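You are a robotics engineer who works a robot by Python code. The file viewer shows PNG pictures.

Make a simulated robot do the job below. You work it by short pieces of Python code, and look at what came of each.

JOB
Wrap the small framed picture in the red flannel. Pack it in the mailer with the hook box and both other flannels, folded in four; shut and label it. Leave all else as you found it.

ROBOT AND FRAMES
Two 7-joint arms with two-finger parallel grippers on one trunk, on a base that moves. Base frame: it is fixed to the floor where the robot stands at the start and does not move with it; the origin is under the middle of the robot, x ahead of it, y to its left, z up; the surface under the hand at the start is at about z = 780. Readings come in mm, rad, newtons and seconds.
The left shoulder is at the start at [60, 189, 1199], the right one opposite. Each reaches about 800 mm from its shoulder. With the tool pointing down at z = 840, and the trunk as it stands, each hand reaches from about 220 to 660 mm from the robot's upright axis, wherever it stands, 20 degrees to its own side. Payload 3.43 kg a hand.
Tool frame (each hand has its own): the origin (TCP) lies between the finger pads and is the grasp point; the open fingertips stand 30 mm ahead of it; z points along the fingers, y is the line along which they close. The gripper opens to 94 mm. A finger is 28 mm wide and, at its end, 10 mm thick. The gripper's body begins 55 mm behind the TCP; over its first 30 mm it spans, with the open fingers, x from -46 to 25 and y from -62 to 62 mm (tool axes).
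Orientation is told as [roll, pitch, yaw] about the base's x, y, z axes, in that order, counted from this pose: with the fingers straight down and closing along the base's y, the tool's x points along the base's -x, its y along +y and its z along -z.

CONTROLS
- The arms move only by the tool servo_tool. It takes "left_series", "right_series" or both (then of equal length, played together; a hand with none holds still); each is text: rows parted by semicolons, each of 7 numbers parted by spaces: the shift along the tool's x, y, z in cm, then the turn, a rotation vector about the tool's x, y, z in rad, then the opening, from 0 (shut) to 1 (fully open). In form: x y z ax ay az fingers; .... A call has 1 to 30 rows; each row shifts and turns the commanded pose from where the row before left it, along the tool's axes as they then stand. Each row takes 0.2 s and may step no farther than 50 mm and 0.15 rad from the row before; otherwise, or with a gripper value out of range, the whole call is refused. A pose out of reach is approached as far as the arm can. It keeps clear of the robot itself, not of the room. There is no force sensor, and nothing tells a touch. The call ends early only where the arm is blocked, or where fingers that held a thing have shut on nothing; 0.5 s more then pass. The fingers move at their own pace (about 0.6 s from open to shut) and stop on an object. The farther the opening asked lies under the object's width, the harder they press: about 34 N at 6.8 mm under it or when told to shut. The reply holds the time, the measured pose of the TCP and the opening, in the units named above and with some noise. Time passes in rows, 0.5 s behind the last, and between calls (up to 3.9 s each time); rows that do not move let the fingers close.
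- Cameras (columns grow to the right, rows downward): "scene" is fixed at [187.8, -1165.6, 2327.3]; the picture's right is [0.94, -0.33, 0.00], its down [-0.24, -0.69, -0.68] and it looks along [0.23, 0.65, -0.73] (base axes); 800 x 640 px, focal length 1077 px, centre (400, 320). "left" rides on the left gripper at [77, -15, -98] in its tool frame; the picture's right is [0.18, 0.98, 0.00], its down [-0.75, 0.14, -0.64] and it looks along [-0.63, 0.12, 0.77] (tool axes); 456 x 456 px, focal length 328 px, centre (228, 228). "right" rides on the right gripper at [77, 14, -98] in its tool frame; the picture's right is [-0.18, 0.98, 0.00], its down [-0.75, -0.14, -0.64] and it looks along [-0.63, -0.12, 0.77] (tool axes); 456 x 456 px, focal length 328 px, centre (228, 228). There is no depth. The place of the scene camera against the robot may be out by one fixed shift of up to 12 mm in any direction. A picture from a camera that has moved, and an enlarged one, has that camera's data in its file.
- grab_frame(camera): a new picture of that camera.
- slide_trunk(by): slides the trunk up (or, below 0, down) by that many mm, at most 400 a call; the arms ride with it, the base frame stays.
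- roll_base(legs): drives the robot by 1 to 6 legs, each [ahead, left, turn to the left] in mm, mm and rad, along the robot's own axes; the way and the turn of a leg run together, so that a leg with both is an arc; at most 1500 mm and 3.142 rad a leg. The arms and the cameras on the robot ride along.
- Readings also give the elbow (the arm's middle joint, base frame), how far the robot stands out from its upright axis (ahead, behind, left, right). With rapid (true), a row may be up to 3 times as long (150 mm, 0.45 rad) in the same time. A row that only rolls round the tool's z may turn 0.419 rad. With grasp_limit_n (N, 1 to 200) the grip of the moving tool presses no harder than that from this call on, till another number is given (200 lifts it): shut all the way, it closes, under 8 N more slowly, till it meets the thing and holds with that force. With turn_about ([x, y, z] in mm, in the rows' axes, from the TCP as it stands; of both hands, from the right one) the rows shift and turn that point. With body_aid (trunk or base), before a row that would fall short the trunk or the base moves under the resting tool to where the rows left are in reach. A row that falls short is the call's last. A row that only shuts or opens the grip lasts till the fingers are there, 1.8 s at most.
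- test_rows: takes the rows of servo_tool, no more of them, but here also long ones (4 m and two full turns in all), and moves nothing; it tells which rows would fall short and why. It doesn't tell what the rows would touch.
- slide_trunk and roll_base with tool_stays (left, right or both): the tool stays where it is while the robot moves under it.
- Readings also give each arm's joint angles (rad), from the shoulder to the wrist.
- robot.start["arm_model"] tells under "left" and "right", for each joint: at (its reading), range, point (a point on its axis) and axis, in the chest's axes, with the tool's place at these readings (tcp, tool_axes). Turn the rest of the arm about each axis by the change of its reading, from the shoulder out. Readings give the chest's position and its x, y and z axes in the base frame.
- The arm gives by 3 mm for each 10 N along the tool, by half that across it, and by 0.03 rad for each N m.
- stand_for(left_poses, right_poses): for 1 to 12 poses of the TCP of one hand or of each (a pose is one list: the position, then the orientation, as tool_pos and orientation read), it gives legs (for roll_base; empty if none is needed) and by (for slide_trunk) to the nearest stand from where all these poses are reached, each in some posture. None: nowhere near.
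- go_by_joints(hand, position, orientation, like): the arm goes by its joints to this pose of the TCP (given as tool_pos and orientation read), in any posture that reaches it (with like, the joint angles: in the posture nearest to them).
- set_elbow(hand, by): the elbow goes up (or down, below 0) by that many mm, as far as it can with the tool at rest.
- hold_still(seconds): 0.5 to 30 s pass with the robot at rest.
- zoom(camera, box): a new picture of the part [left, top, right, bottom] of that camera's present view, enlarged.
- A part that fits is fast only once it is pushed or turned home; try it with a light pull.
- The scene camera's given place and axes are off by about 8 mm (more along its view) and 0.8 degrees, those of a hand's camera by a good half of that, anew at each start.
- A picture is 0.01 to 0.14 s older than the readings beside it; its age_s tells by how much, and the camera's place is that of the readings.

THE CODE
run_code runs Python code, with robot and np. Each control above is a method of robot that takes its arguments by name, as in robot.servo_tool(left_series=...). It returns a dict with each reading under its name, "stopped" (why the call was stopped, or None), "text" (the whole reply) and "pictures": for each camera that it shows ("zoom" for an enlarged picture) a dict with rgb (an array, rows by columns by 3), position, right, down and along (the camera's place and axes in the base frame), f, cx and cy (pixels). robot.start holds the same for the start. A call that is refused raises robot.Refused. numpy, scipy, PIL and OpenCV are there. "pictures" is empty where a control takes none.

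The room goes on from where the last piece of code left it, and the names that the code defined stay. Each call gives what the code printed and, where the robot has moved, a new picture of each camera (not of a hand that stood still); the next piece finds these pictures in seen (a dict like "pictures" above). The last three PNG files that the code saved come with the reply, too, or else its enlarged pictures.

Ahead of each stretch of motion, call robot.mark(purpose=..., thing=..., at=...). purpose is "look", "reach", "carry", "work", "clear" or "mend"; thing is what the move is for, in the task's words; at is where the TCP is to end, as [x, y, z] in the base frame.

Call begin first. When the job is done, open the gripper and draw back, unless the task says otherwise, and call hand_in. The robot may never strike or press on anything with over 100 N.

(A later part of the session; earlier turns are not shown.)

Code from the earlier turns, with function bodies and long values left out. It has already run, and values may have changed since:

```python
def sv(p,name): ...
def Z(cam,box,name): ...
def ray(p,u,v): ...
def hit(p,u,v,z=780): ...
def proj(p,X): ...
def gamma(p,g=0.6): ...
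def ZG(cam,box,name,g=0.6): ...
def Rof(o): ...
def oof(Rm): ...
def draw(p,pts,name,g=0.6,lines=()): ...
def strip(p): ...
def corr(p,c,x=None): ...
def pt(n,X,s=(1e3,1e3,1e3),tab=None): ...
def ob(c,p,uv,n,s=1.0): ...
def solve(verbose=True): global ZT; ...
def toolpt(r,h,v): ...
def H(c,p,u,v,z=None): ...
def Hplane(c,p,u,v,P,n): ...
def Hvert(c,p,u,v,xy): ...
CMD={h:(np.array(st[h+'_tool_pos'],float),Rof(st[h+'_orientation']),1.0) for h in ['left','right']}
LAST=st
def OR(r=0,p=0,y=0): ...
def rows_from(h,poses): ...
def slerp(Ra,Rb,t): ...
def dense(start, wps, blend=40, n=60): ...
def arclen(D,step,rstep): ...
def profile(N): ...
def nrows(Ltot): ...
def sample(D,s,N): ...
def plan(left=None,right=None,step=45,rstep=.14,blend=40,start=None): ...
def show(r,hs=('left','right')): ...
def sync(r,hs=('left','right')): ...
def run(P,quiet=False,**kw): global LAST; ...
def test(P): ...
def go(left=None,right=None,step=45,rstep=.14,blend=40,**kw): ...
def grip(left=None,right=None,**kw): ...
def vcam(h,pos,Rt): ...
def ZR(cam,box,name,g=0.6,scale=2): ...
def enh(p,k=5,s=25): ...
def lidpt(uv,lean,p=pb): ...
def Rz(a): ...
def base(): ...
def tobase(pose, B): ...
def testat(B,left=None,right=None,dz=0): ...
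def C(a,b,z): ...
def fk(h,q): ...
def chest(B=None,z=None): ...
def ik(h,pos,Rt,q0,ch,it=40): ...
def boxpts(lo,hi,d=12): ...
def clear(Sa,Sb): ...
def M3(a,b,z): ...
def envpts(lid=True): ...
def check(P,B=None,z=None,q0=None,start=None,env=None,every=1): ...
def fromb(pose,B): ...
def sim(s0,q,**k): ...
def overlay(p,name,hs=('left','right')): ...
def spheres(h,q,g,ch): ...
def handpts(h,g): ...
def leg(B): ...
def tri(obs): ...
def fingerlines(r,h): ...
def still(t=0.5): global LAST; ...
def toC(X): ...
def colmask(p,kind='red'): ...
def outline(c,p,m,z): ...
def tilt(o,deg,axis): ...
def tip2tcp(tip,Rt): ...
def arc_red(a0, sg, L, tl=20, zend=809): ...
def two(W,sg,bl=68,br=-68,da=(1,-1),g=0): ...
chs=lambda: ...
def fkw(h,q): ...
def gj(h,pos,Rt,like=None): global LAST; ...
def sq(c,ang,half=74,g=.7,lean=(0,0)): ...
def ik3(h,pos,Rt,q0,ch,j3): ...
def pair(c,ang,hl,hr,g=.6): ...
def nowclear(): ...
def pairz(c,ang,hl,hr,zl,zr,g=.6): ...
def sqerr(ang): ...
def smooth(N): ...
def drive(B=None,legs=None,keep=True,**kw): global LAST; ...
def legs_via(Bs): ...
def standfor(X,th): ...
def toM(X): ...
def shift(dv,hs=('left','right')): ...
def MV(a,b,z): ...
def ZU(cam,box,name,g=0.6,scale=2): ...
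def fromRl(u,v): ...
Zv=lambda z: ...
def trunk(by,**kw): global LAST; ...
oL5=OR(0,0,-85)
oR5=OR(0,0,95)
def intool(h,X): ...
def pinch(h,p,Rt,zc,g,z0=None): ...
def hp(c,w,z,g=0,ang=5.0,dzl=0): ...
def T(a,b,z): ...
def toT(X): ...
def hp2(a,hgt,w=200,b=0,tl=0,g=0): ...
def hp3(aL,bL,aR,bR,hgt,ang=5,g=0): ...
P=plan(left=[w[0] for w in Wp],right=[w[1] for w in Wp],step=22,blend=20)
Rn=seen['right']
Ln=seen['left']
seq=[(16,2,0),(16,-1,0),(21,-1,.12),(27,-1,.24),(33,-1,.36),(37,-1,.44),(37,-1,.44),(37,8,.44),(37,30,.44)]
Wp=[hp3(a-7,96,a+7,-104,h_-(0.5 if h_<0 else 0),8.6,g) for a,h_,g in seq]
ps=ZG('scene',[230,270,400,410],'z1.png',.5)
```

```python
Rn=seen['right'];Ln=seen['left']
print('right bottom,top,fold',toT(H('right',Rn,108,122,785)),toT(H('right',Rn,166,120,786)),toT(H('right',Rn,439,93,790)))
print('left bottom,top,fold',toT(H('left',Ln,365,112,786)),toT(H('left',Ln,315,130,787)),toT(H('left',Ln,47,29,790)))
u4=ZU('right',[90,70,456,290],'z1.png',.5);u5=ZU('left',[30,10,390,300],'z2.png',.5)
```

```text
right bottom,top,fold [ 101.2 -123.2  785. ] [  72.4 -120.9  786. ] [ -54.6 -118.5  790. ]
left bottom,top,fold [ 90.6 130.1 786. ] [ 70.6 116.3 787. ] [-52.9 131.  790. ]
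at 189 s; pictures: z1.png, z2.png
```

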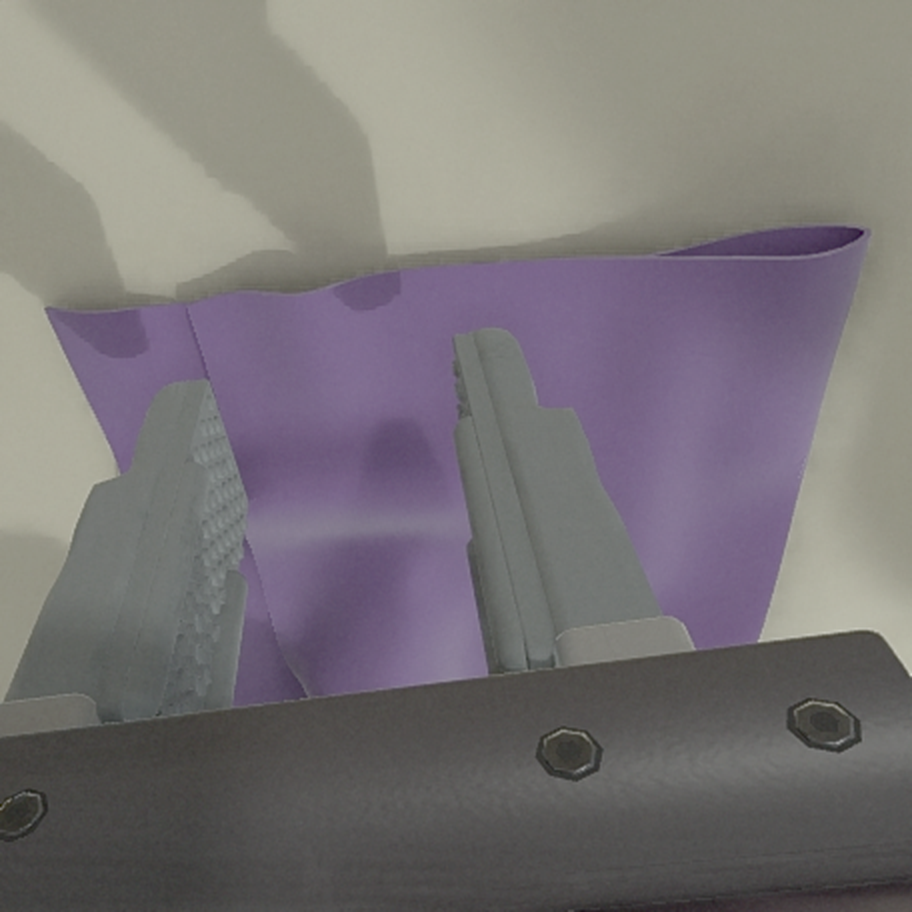

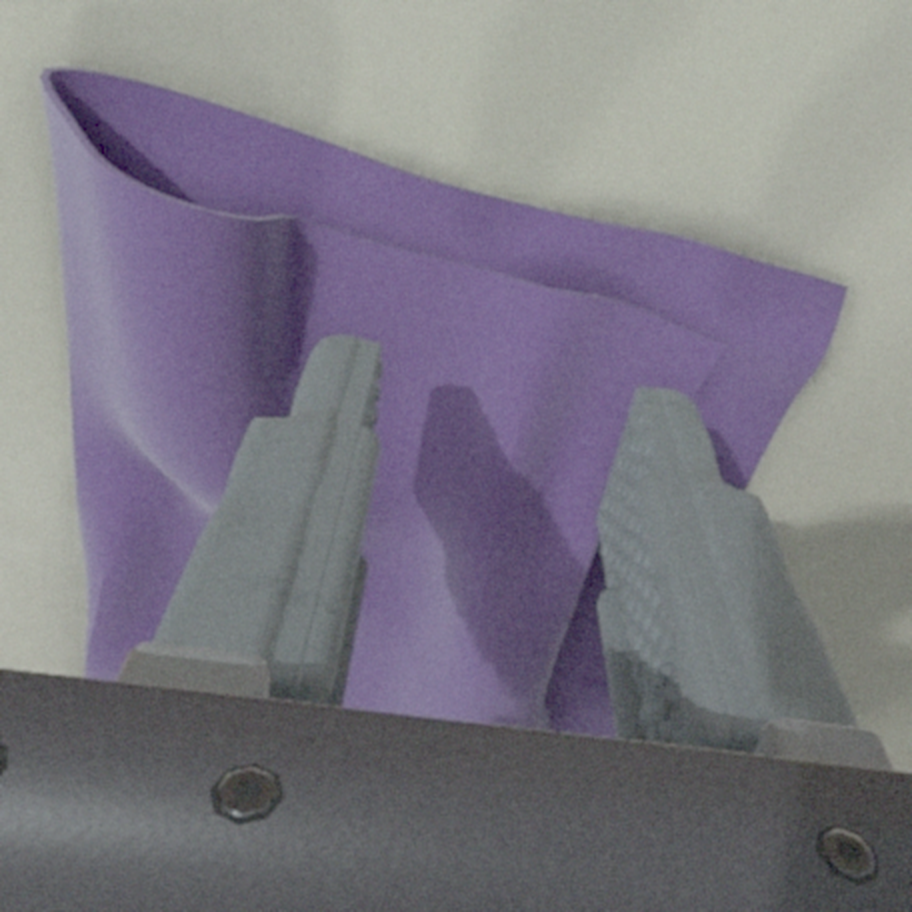

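```python
robot.mark(purpose='mend',thing='purple flannel',at=T(44,97,815).tolist())
oLa,oRa=OR(0,0,-84),OR(0,0,96)
def hq(aL,bL,aR,bR,zl,zr,g): return (T(aL,bL,zl),oLa,g),(T(aR,bR,zr),oRa,g)
Wp=[hq(43,96,44.5,-103,813+d,814.3+d,.31) for d in (18,7,1.5,0,0)]
r=run({'left':[w[0] for w in Wp],'right':[w[1] for w in Wp]})
u4=ZU('right',[90,70,350,290],'z1.png',.5);u5=ZU('left',[110,60,390,300],'z2.png',.5)
```

```text
left [514.  332.5 815.9] [ -0.3  -0.2 -84.2] w 29.4 err [-0.5  1.1  2.9] j [-0.24, 0.95, 0.86, 1.02, 0.01, 0.32, -1.33]
right [533.4 132.9 815.8] [ 0.4  0.1 95.9] w 29.4 err [ 0.1 -0.4  1.5] j [-0.21, 1.16, 0.36, 1.42, -0.0, 0.2, -1.37]
t 190.1 stopped None base [80.7, 200.8, 0.089] chest z 1244.7
at 190 s; pictures: scene, right, left, z1.png, z2.png
```

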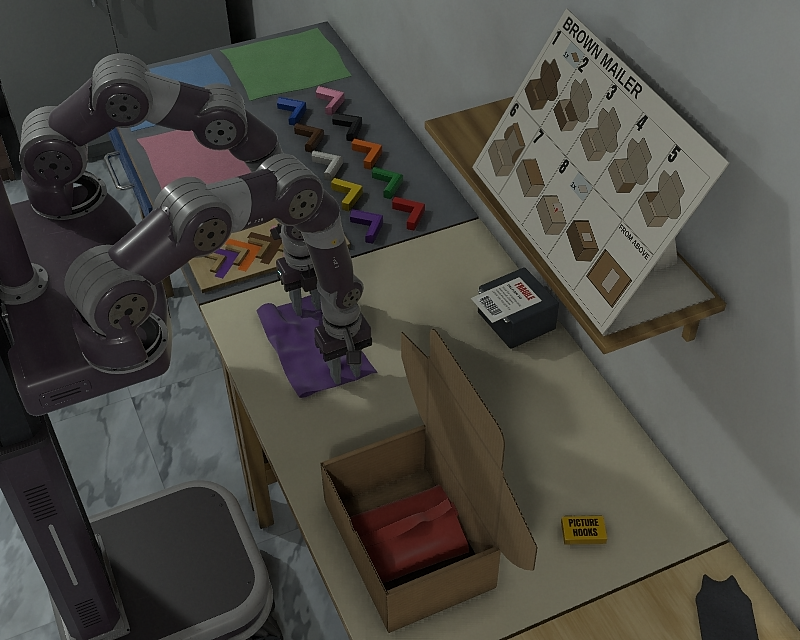

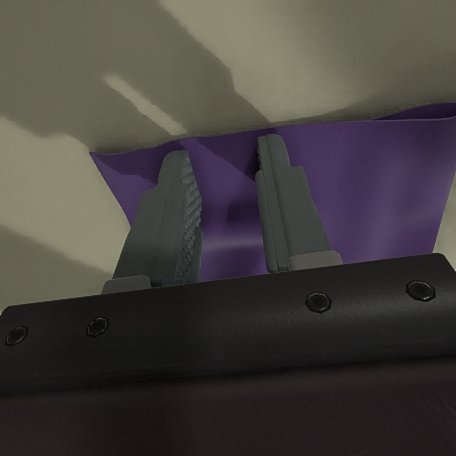

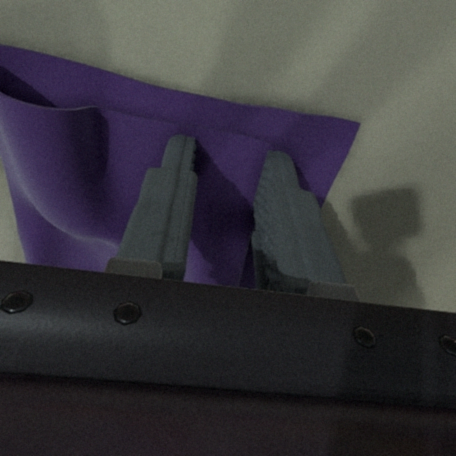

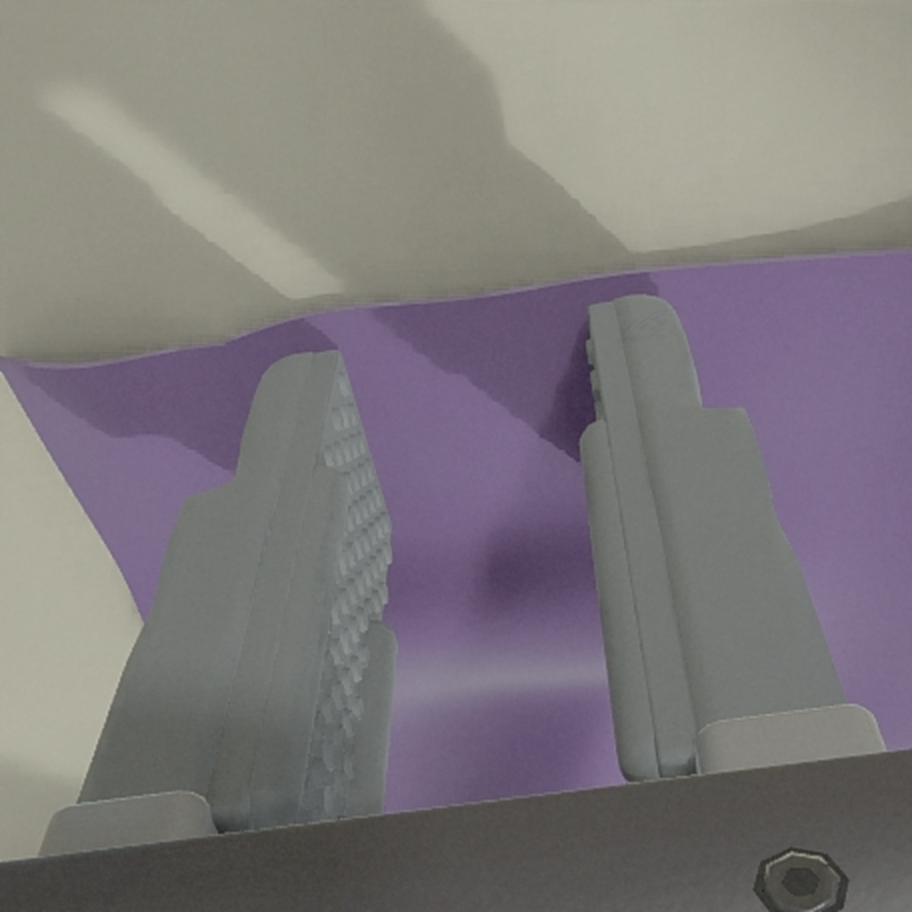

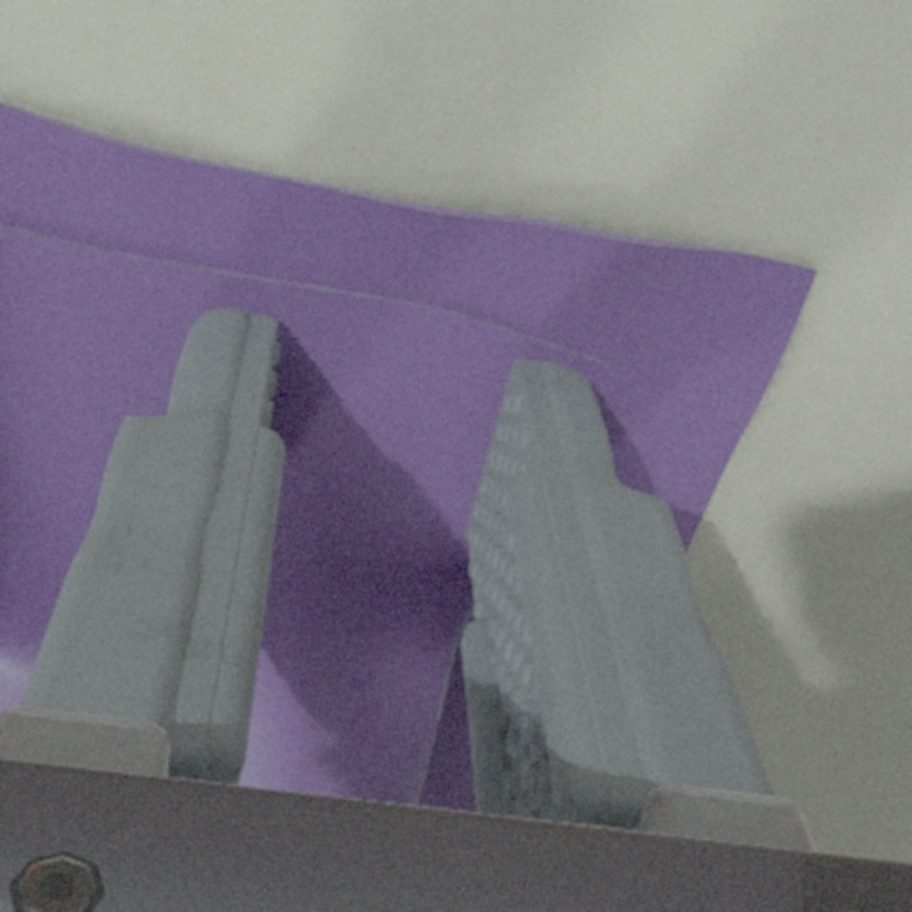

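```python
Wp=[hq(43,96,44.5,-103,813+d,814.3+d,0) for d in (0,6,12)]
r=run({'left':[w[0] for w in Wp],'right':[w[1] for w in Wp]})
u4=ZU('right',[90,70,350,290],'z1.png',.5);u5=ZU('left',[110,60,390,300],'z2.png',.5)
```

```text
left [513.6 333.4 826.7] [ -0.4  -0.2 -84.2] w 2.2 err [-0.9  2.   1.7] j [-0.24, 0.9, 0.86, 1.05, 0.02, 0.33, -1.33]
right [532.4 132.5 827.2] [ 0.4  0.1 95.8] w 1.9 err [-0.9 -0.8  0.9] j [-0.21, 1.12, 0.37, 1.45, -0.0, 0.2, -1.37]
t 196.0 stopped None base [80.7, 200.8, 0.089] chest z 1244.6
at 196 s; pictures: scene, right, left, z1.png, z2.png
```

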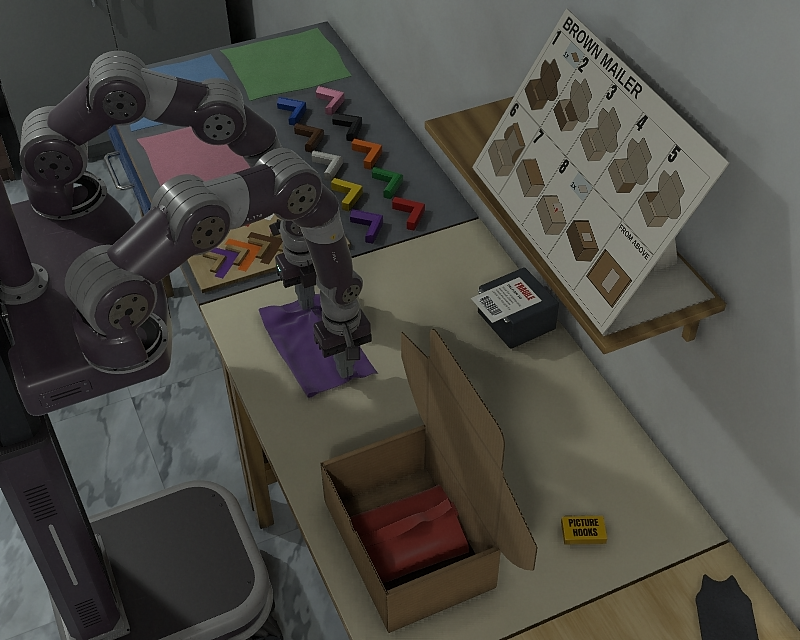

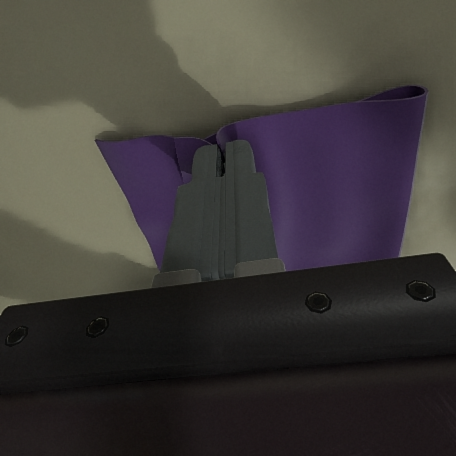

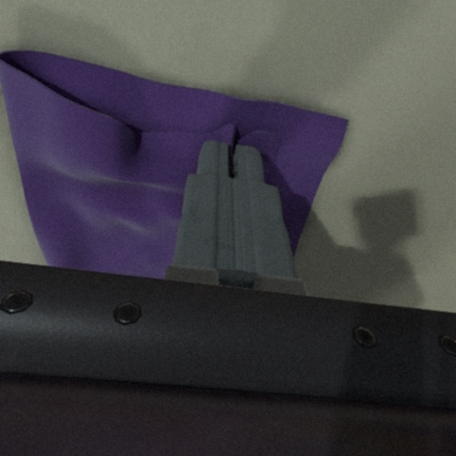

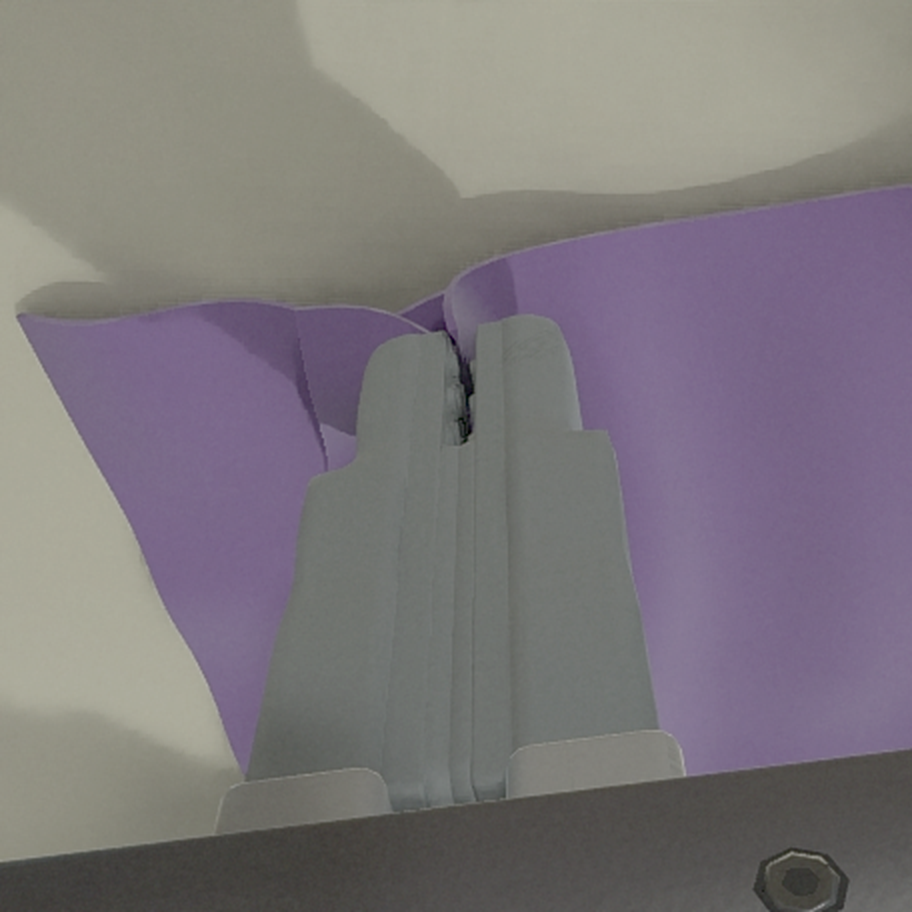

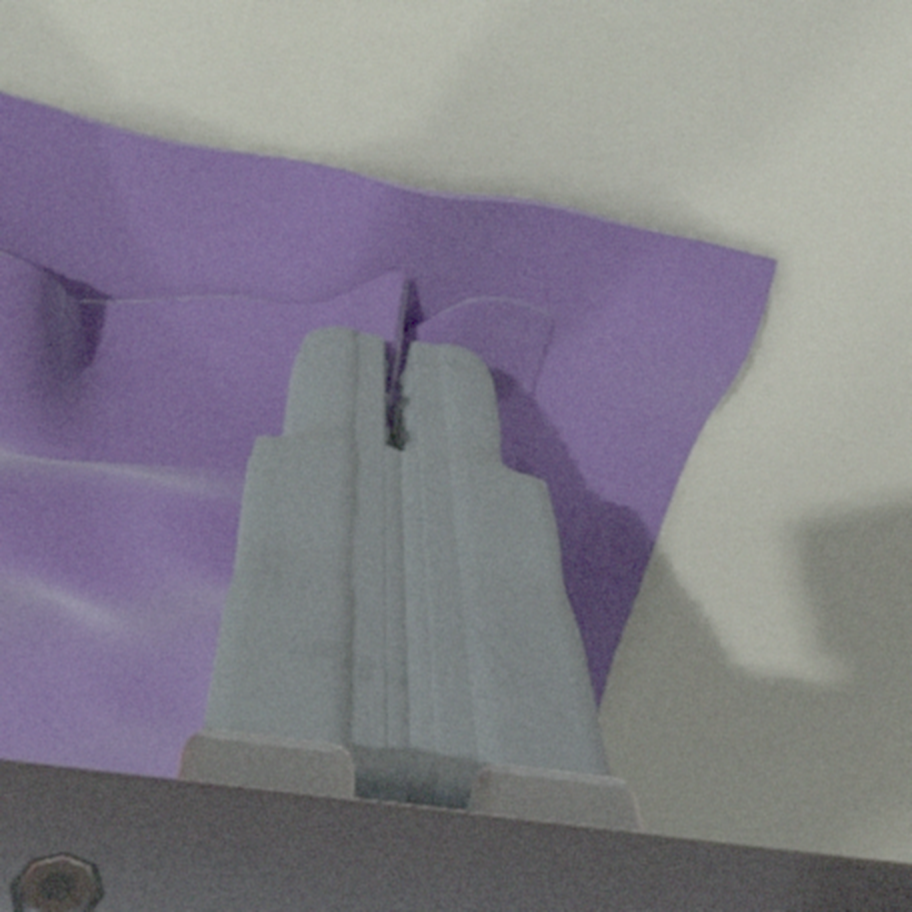

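```python
Rn=seen['right'];Ln=seen['left']
cR=toT(H('right',Rn,95,140,785));cL=toT(H('left',Ln,349,120,786)); print(cR,cL)
aR=cR[0]-43; aL=cL[0]-41
seq=[(None,.5,9,0),(0,1,5,0),(0,1,1.0,0),(5,1,.7,.11),(10,1,.7,.21),(15,1,.7,.32),(15,1,.7,.32),(15,1,10,.32),(15,1,30,.4)]
Wp=[]
for da,t,d,g in seq:
    da=da or 0; Wp.append(hq(43+(aL-43)*t+da,96+5*t,44.5+(aR-44.5)*t+da,-103.5,813+d,814.3+d,g))
r=run({'left':[w[0] for w in Wp],'right':[w[1] for w in Wp]})
u4=ZU('right',[70,60,456,290],'z1.png',.5);u5=ZU('left',[20,10,390,300],'z2.png',.5)
```

```text
[ 101.5 -123.7  785. ] [ 90.1 128.6 786. ]
left [534.5 339.7 844.2] [ -0.3  -0.4 -84.3] w 37.4 err [-0.5  1.5  1.2] j [-0.22, 0.89, 0.82, 1.03, 0.02, 0.39, -1.36]
right [562.4 134.7 844.6] [ 0.4  0.2 95.8] w 37.0 err [ 0.2 -0.6  0.3] j [-0.2, 1.13, 0.32, 1.39, -0.01, 0.31, -1.38]
t 198.5 stopped None base [80.7, 200.8, 0.089] chest z 1244.5
at 198 s; pictures: scene, right, left, z1.png, z2.png
```

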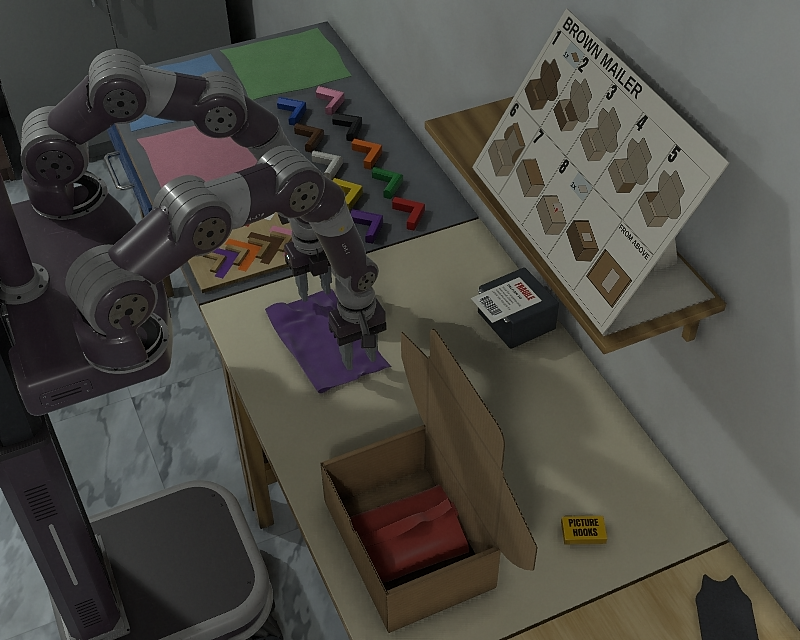

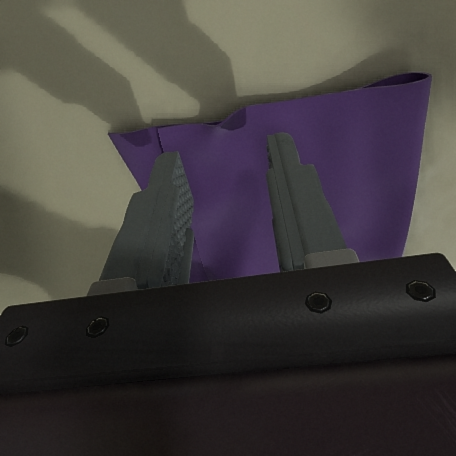

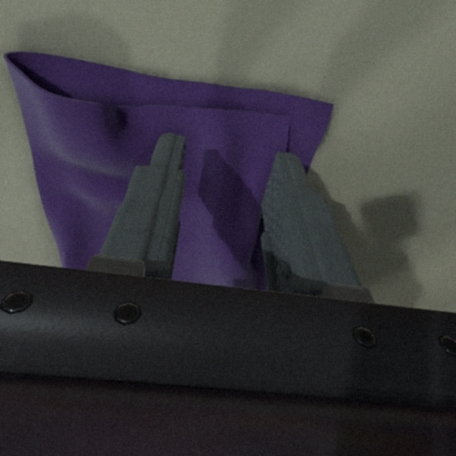

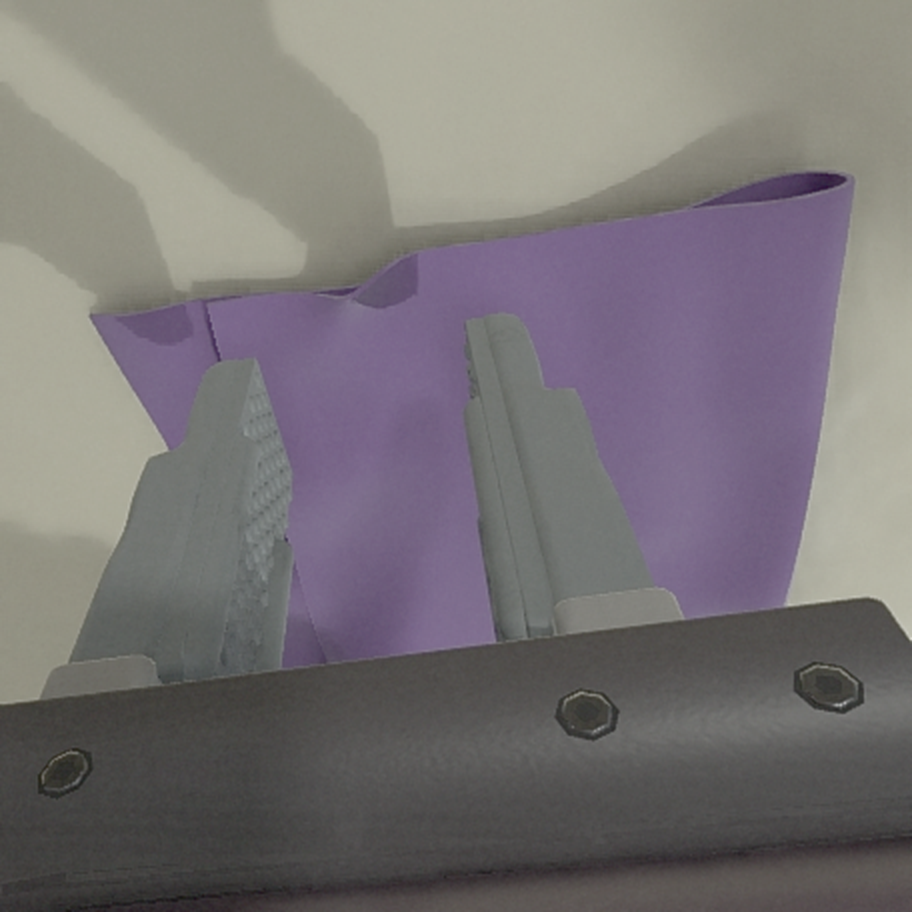

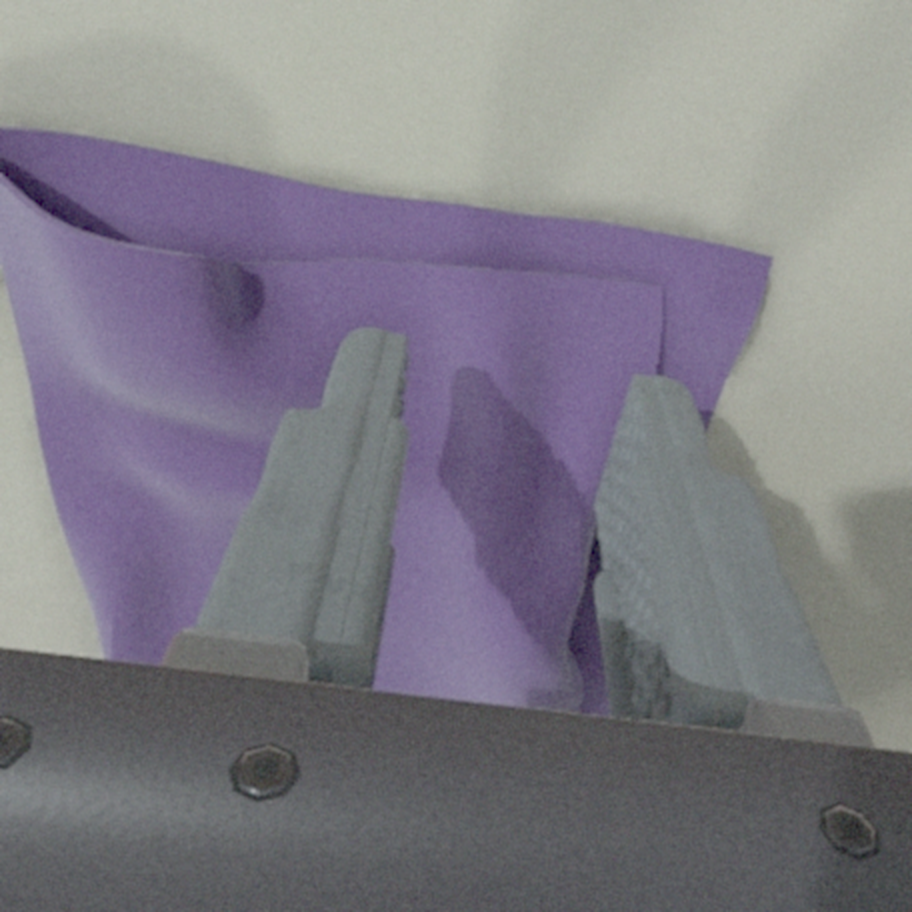

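```python
p=robot.grab_frame(camera='scene')
from PIL import Image
Image.fromarray(p['pictures']['scene']['rgb']).save('s.png')
print(CMD)
```

```text
{'left': (array([535. , 338.2, 843. ]), array([[-0.1,  1. ,  0. ],
       [ 1. ,  0.1,  0. ],
       [ 0. ,  0. , -1. ]]), 0.4), 'right': (array([562.2, 135.3, 844.3]), array([[ 0.1, -1. ,  0. ],
       [-1. , -0.1,  0. ],
       [ 0. ,  0. , -1. ]]), 0.4)}
at 198 s; pictures: s.png
```

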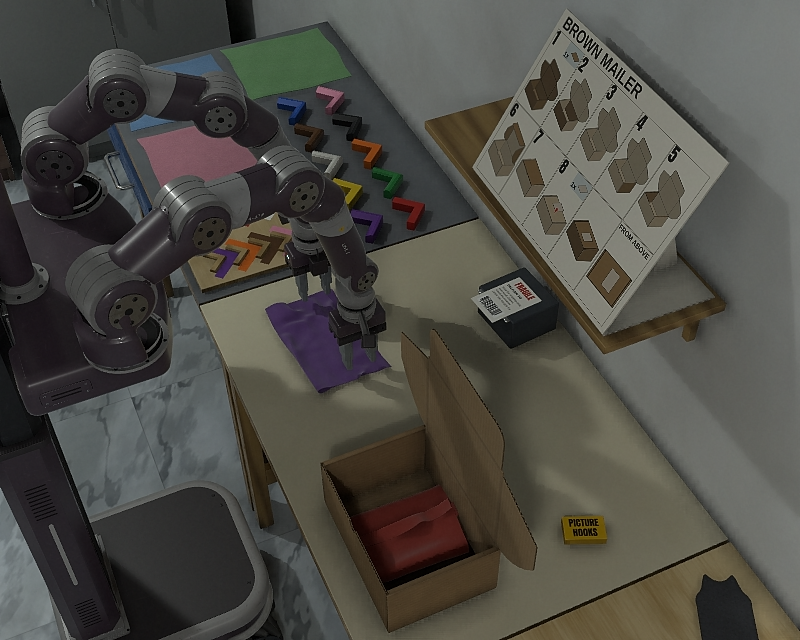

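```python
ps=ZG('scene',[250,270,410,410],'a.png',0.6)
pl=ZU('left',[0,0,456,456],'b.png',0.6)
pr=ZU('right',[0,0,456,456],'c.png',0.6)
print(ps['rgb'].shape,pl['rgb'].shape)
```

```text
(640, 800, 3) (912, 912, 3)
at 198 s; pictures: a.png, b.png, c.png
```

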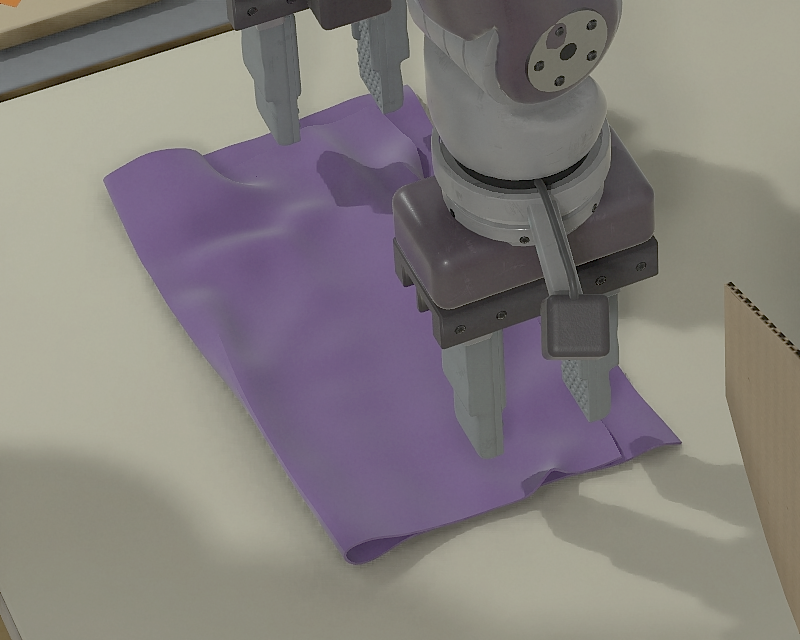

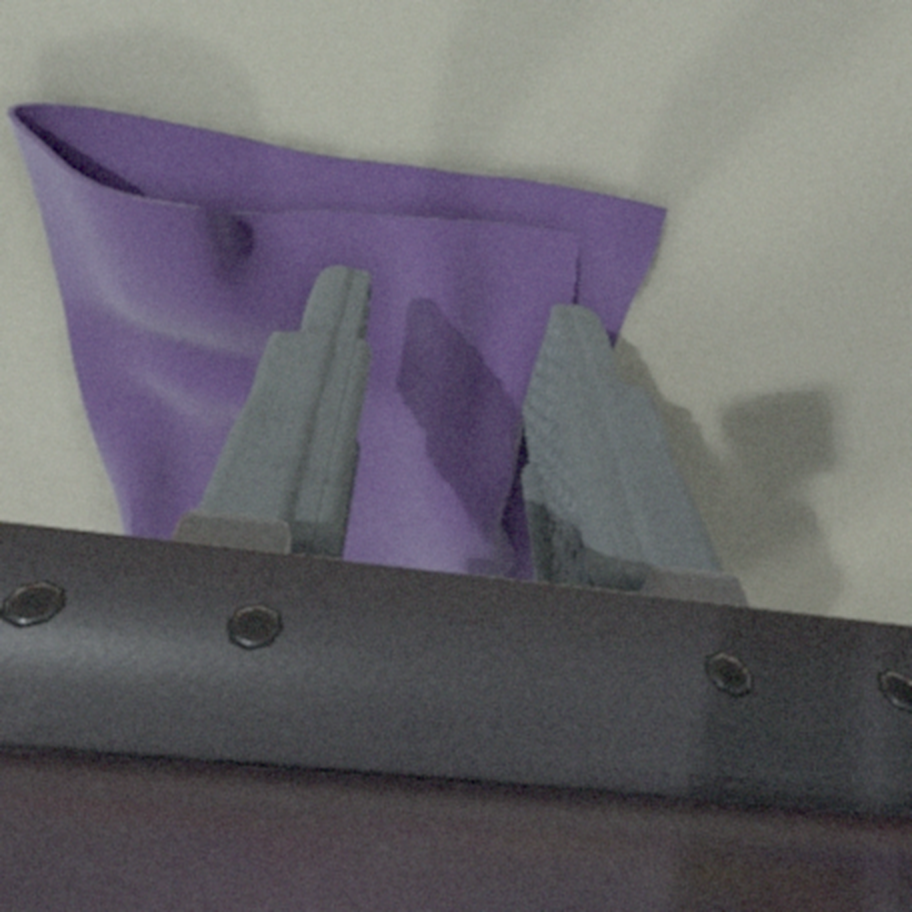

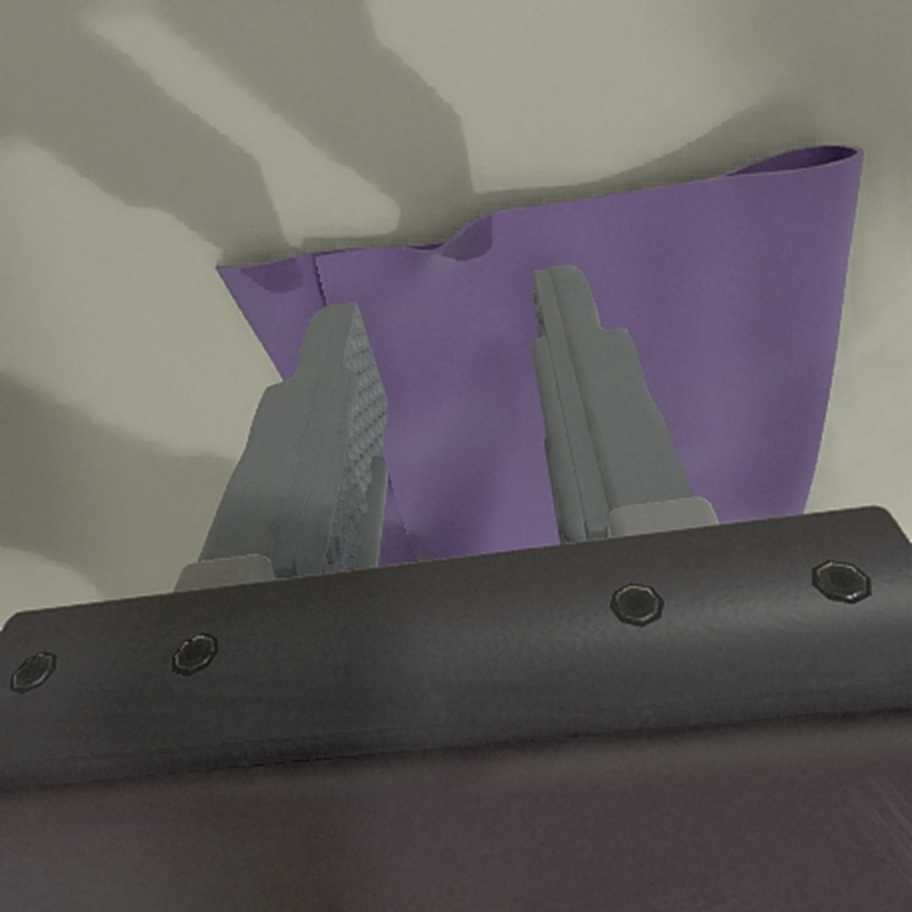

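```python
def tt(c,p,u,v,z): 
    X=H(c,p,u,v,z); return toT(X)[:2]
print('R cam: top corner',tt('right',pr,315,256,786),'low',tt('right',pr,217,267,784),'fold',tt('right',pr,862,152,788),'crease',tt('right',pr,470,235,790),'top edge',tt('right',pr,410,540,786))
print('L cam: top corner',tt('left',pl,578,232,786),'low',tt('left',pl,666,210,784),'fold',tt('left',pl,12,110,790),'top side',tt('left',pl,330,212,786),'low side',tt('left',pl,330,158,784),'top edge',tt('left',pl,520,480,786))
for n,(u,v,z) in dict(FL=(408,86,784),FR=(682,442,784),NR=(348,556,788),NL=(105,178,790),topR=(624,457,786),nm=(235,390,790)).items(): print(n,tt('scene',ps,u,v,z))
for h in CMD: print(h,toT(CMD[h][0]))
```

```text
R cam: top corner [ 106.1 -118.5] low [ 132.  -119.2] fold [ -21.7 -121.3] crease [  67.3 -118.6] top edge [104.9 -14.1]
L cam: top corner [ 90.4 123.2] low [109.8 131.8] fold [-35.9 126.2] top side [ 31.1 116.3] low side [ 29.9 127.9] top edge [97.4 41.8]
FL [105.  127.5]
FR [ 129.5 -117.9]
NR [ -21.5 -120.2]
NL [-39.5 124.3]
topR [ 103.4 -116.9]
nm [-31.8 -17. ]
left [ 64.1 101.  843. ]
right [  73.5 -103.5  844.3]
at 198 s; pictures: none, as the robot has not moved
```

```python
robot.mark(purpose='work',thing='purple flannel (level the edges of the half fold)',at=T(61,100,813).tolist())
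g=30/94
P={'left':pinch('left',T(61,100,0),oL5,813.1,g),'right':pinch('right',T(76,-101,0),oR5,814.3,g)}
r=run(P)
print(r['left_gripper_width'],r['right_gripper_width'])
```

```text
left [531.3 337.9 816. ] [ -0.3  -0.2 -85.4] w 2.9 err [-0.8  1.   2.9] j [-0.22, 1.0, 0.8, 0.97, 0.01, 0.37, -1.37]
right [564.3 137.9 816.1] [ 0.2  0.2 94.7] w 3.1 err [-0.2 -0.1  1.8] j [-0.2, 1.23, 0.31, 1.3, -0.01, 0.3, -1.35]
t 204.6 stopped None base [80.7, 200.8, 0.089] chest z 1244.8
2.9 3.1
at 205 s; pictures: scene, right, left
```

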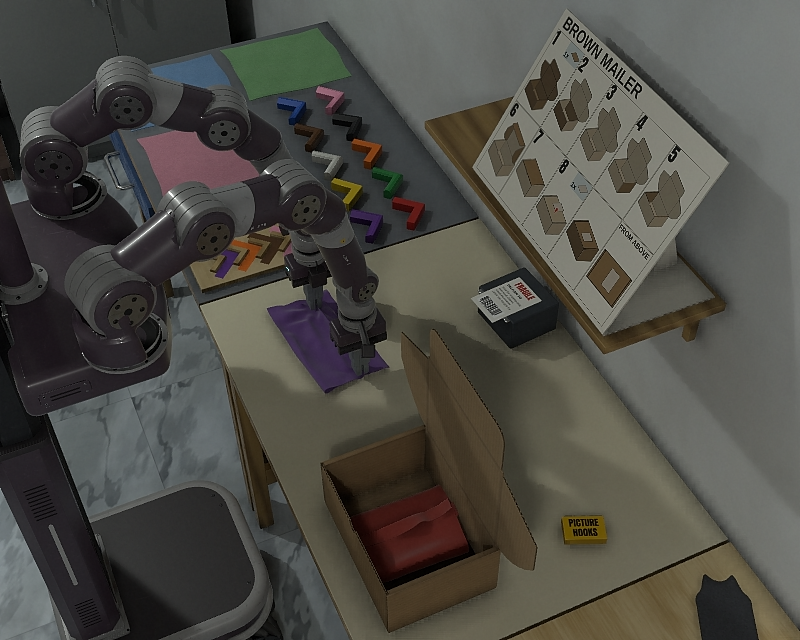

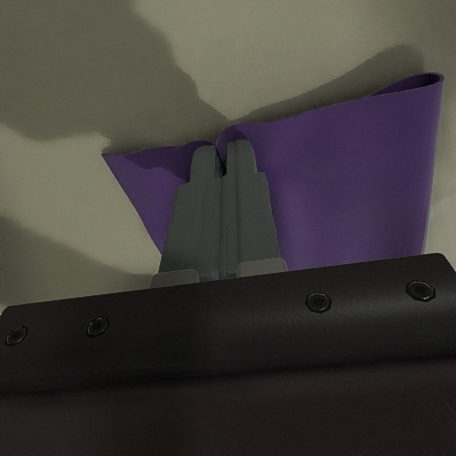

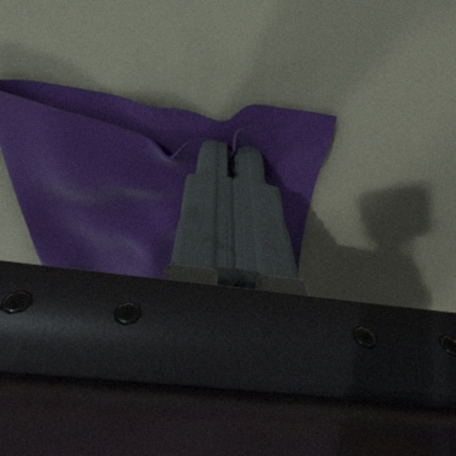

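```python
pl=ZU('left',[120,60,360,300],'b.png',0.5)
pr=ZU('right',[80,60,320,300],'c.png',0.5)
ps=ZG('scene',[250,270,410,410],'a.png',0.6)
```

```text
at 205 s; pictures: b.png, c.png, a.png
```

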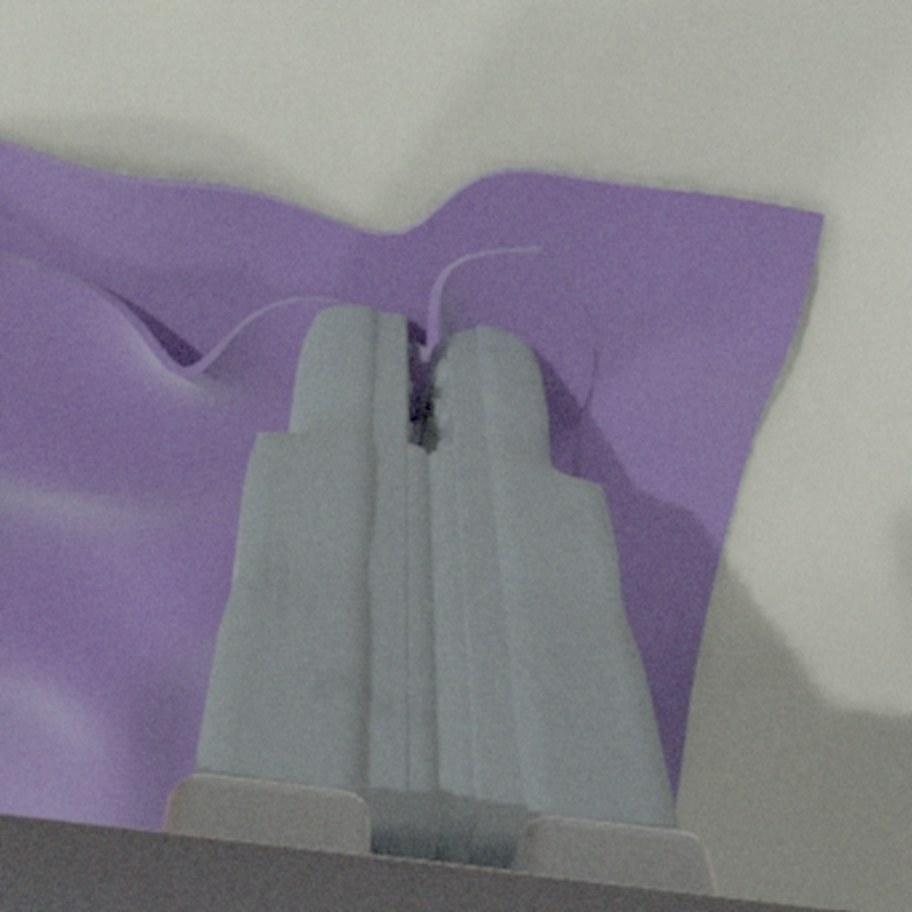

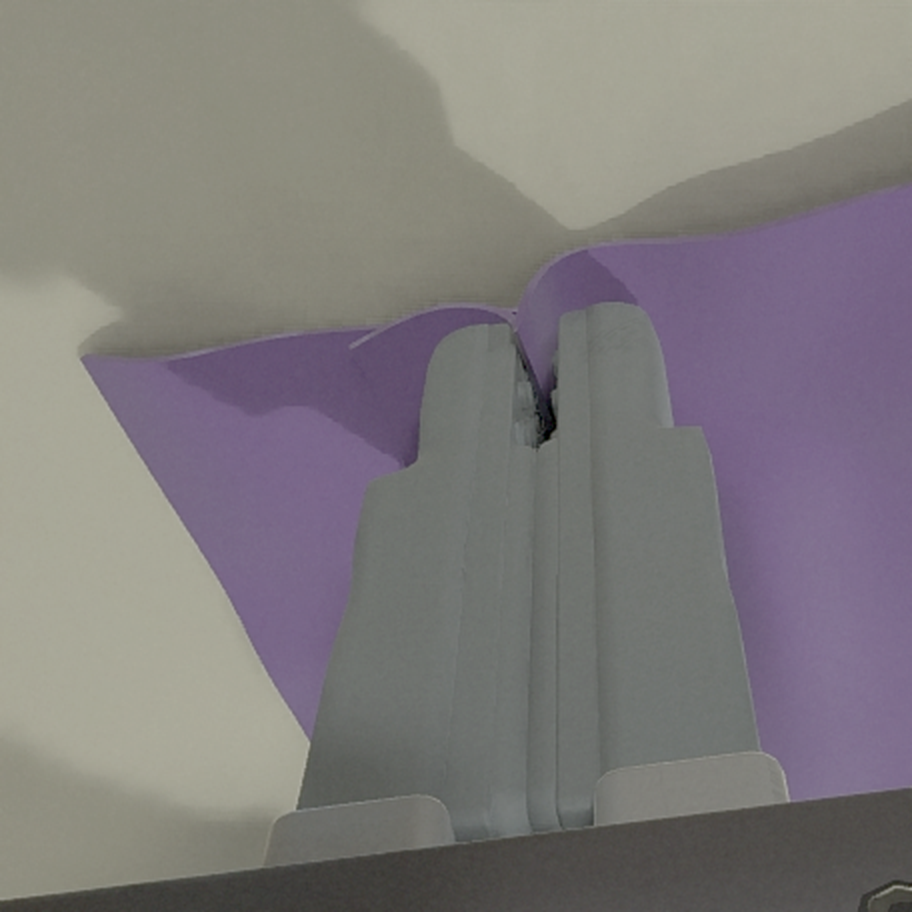

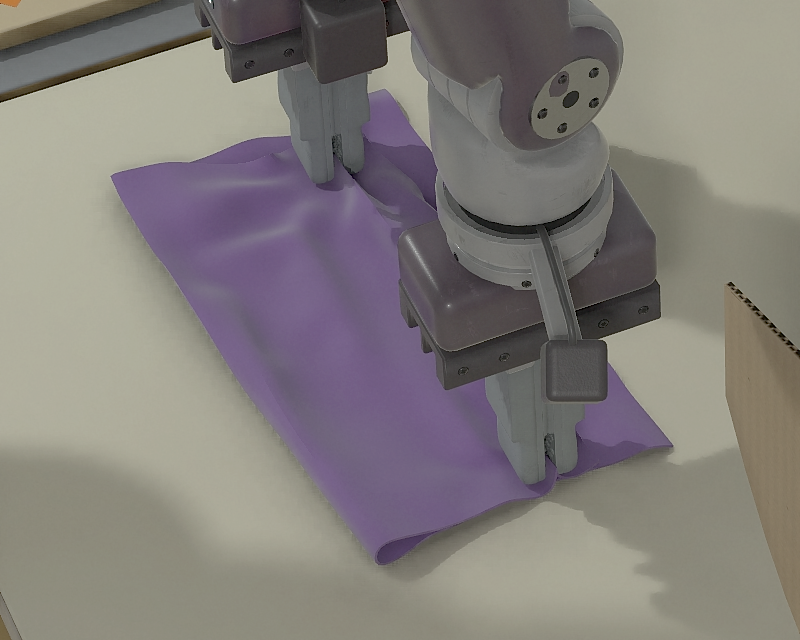

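```python
r=go(left=[(T(63,100,824),oL5,0),(T(70,102,832),oL5,0)],right=[(T(78,-101,825),oR5,0),(T(86,-101,833),oR5,0)],step=8,blend=5)
pl=ZU('left',[0,0,456,456],'b.png',0.5)
pr=ZU('right',[0,0,456,456],'c.png',0.5)
ps=ZG('scene',[250,270,410,410],'a.png',0.6)
```

```text
left [540.8 341.3 833.6] [ -0.4  -0.2 -85.3] w 2.9 err [-0.   1.6  1.6] j [-0.21, 0.96, 0.79, 0.99, 0.01, 0.41, -1.38]
right [574.1 138.7 832.9] [ 0.2  0.2 94.8] w 2.9 err [-0.4 -0.2 -0.1] j [-0.2, 1.19, 0.3, 1.31, -0.01, 0.34, -1.36]
t 205.7 stopped None base [80.7, 200.8, 0.089] chest z 1244.7
at 206 s; pictures: scene, right, left, b.png, c.png, a.png
```

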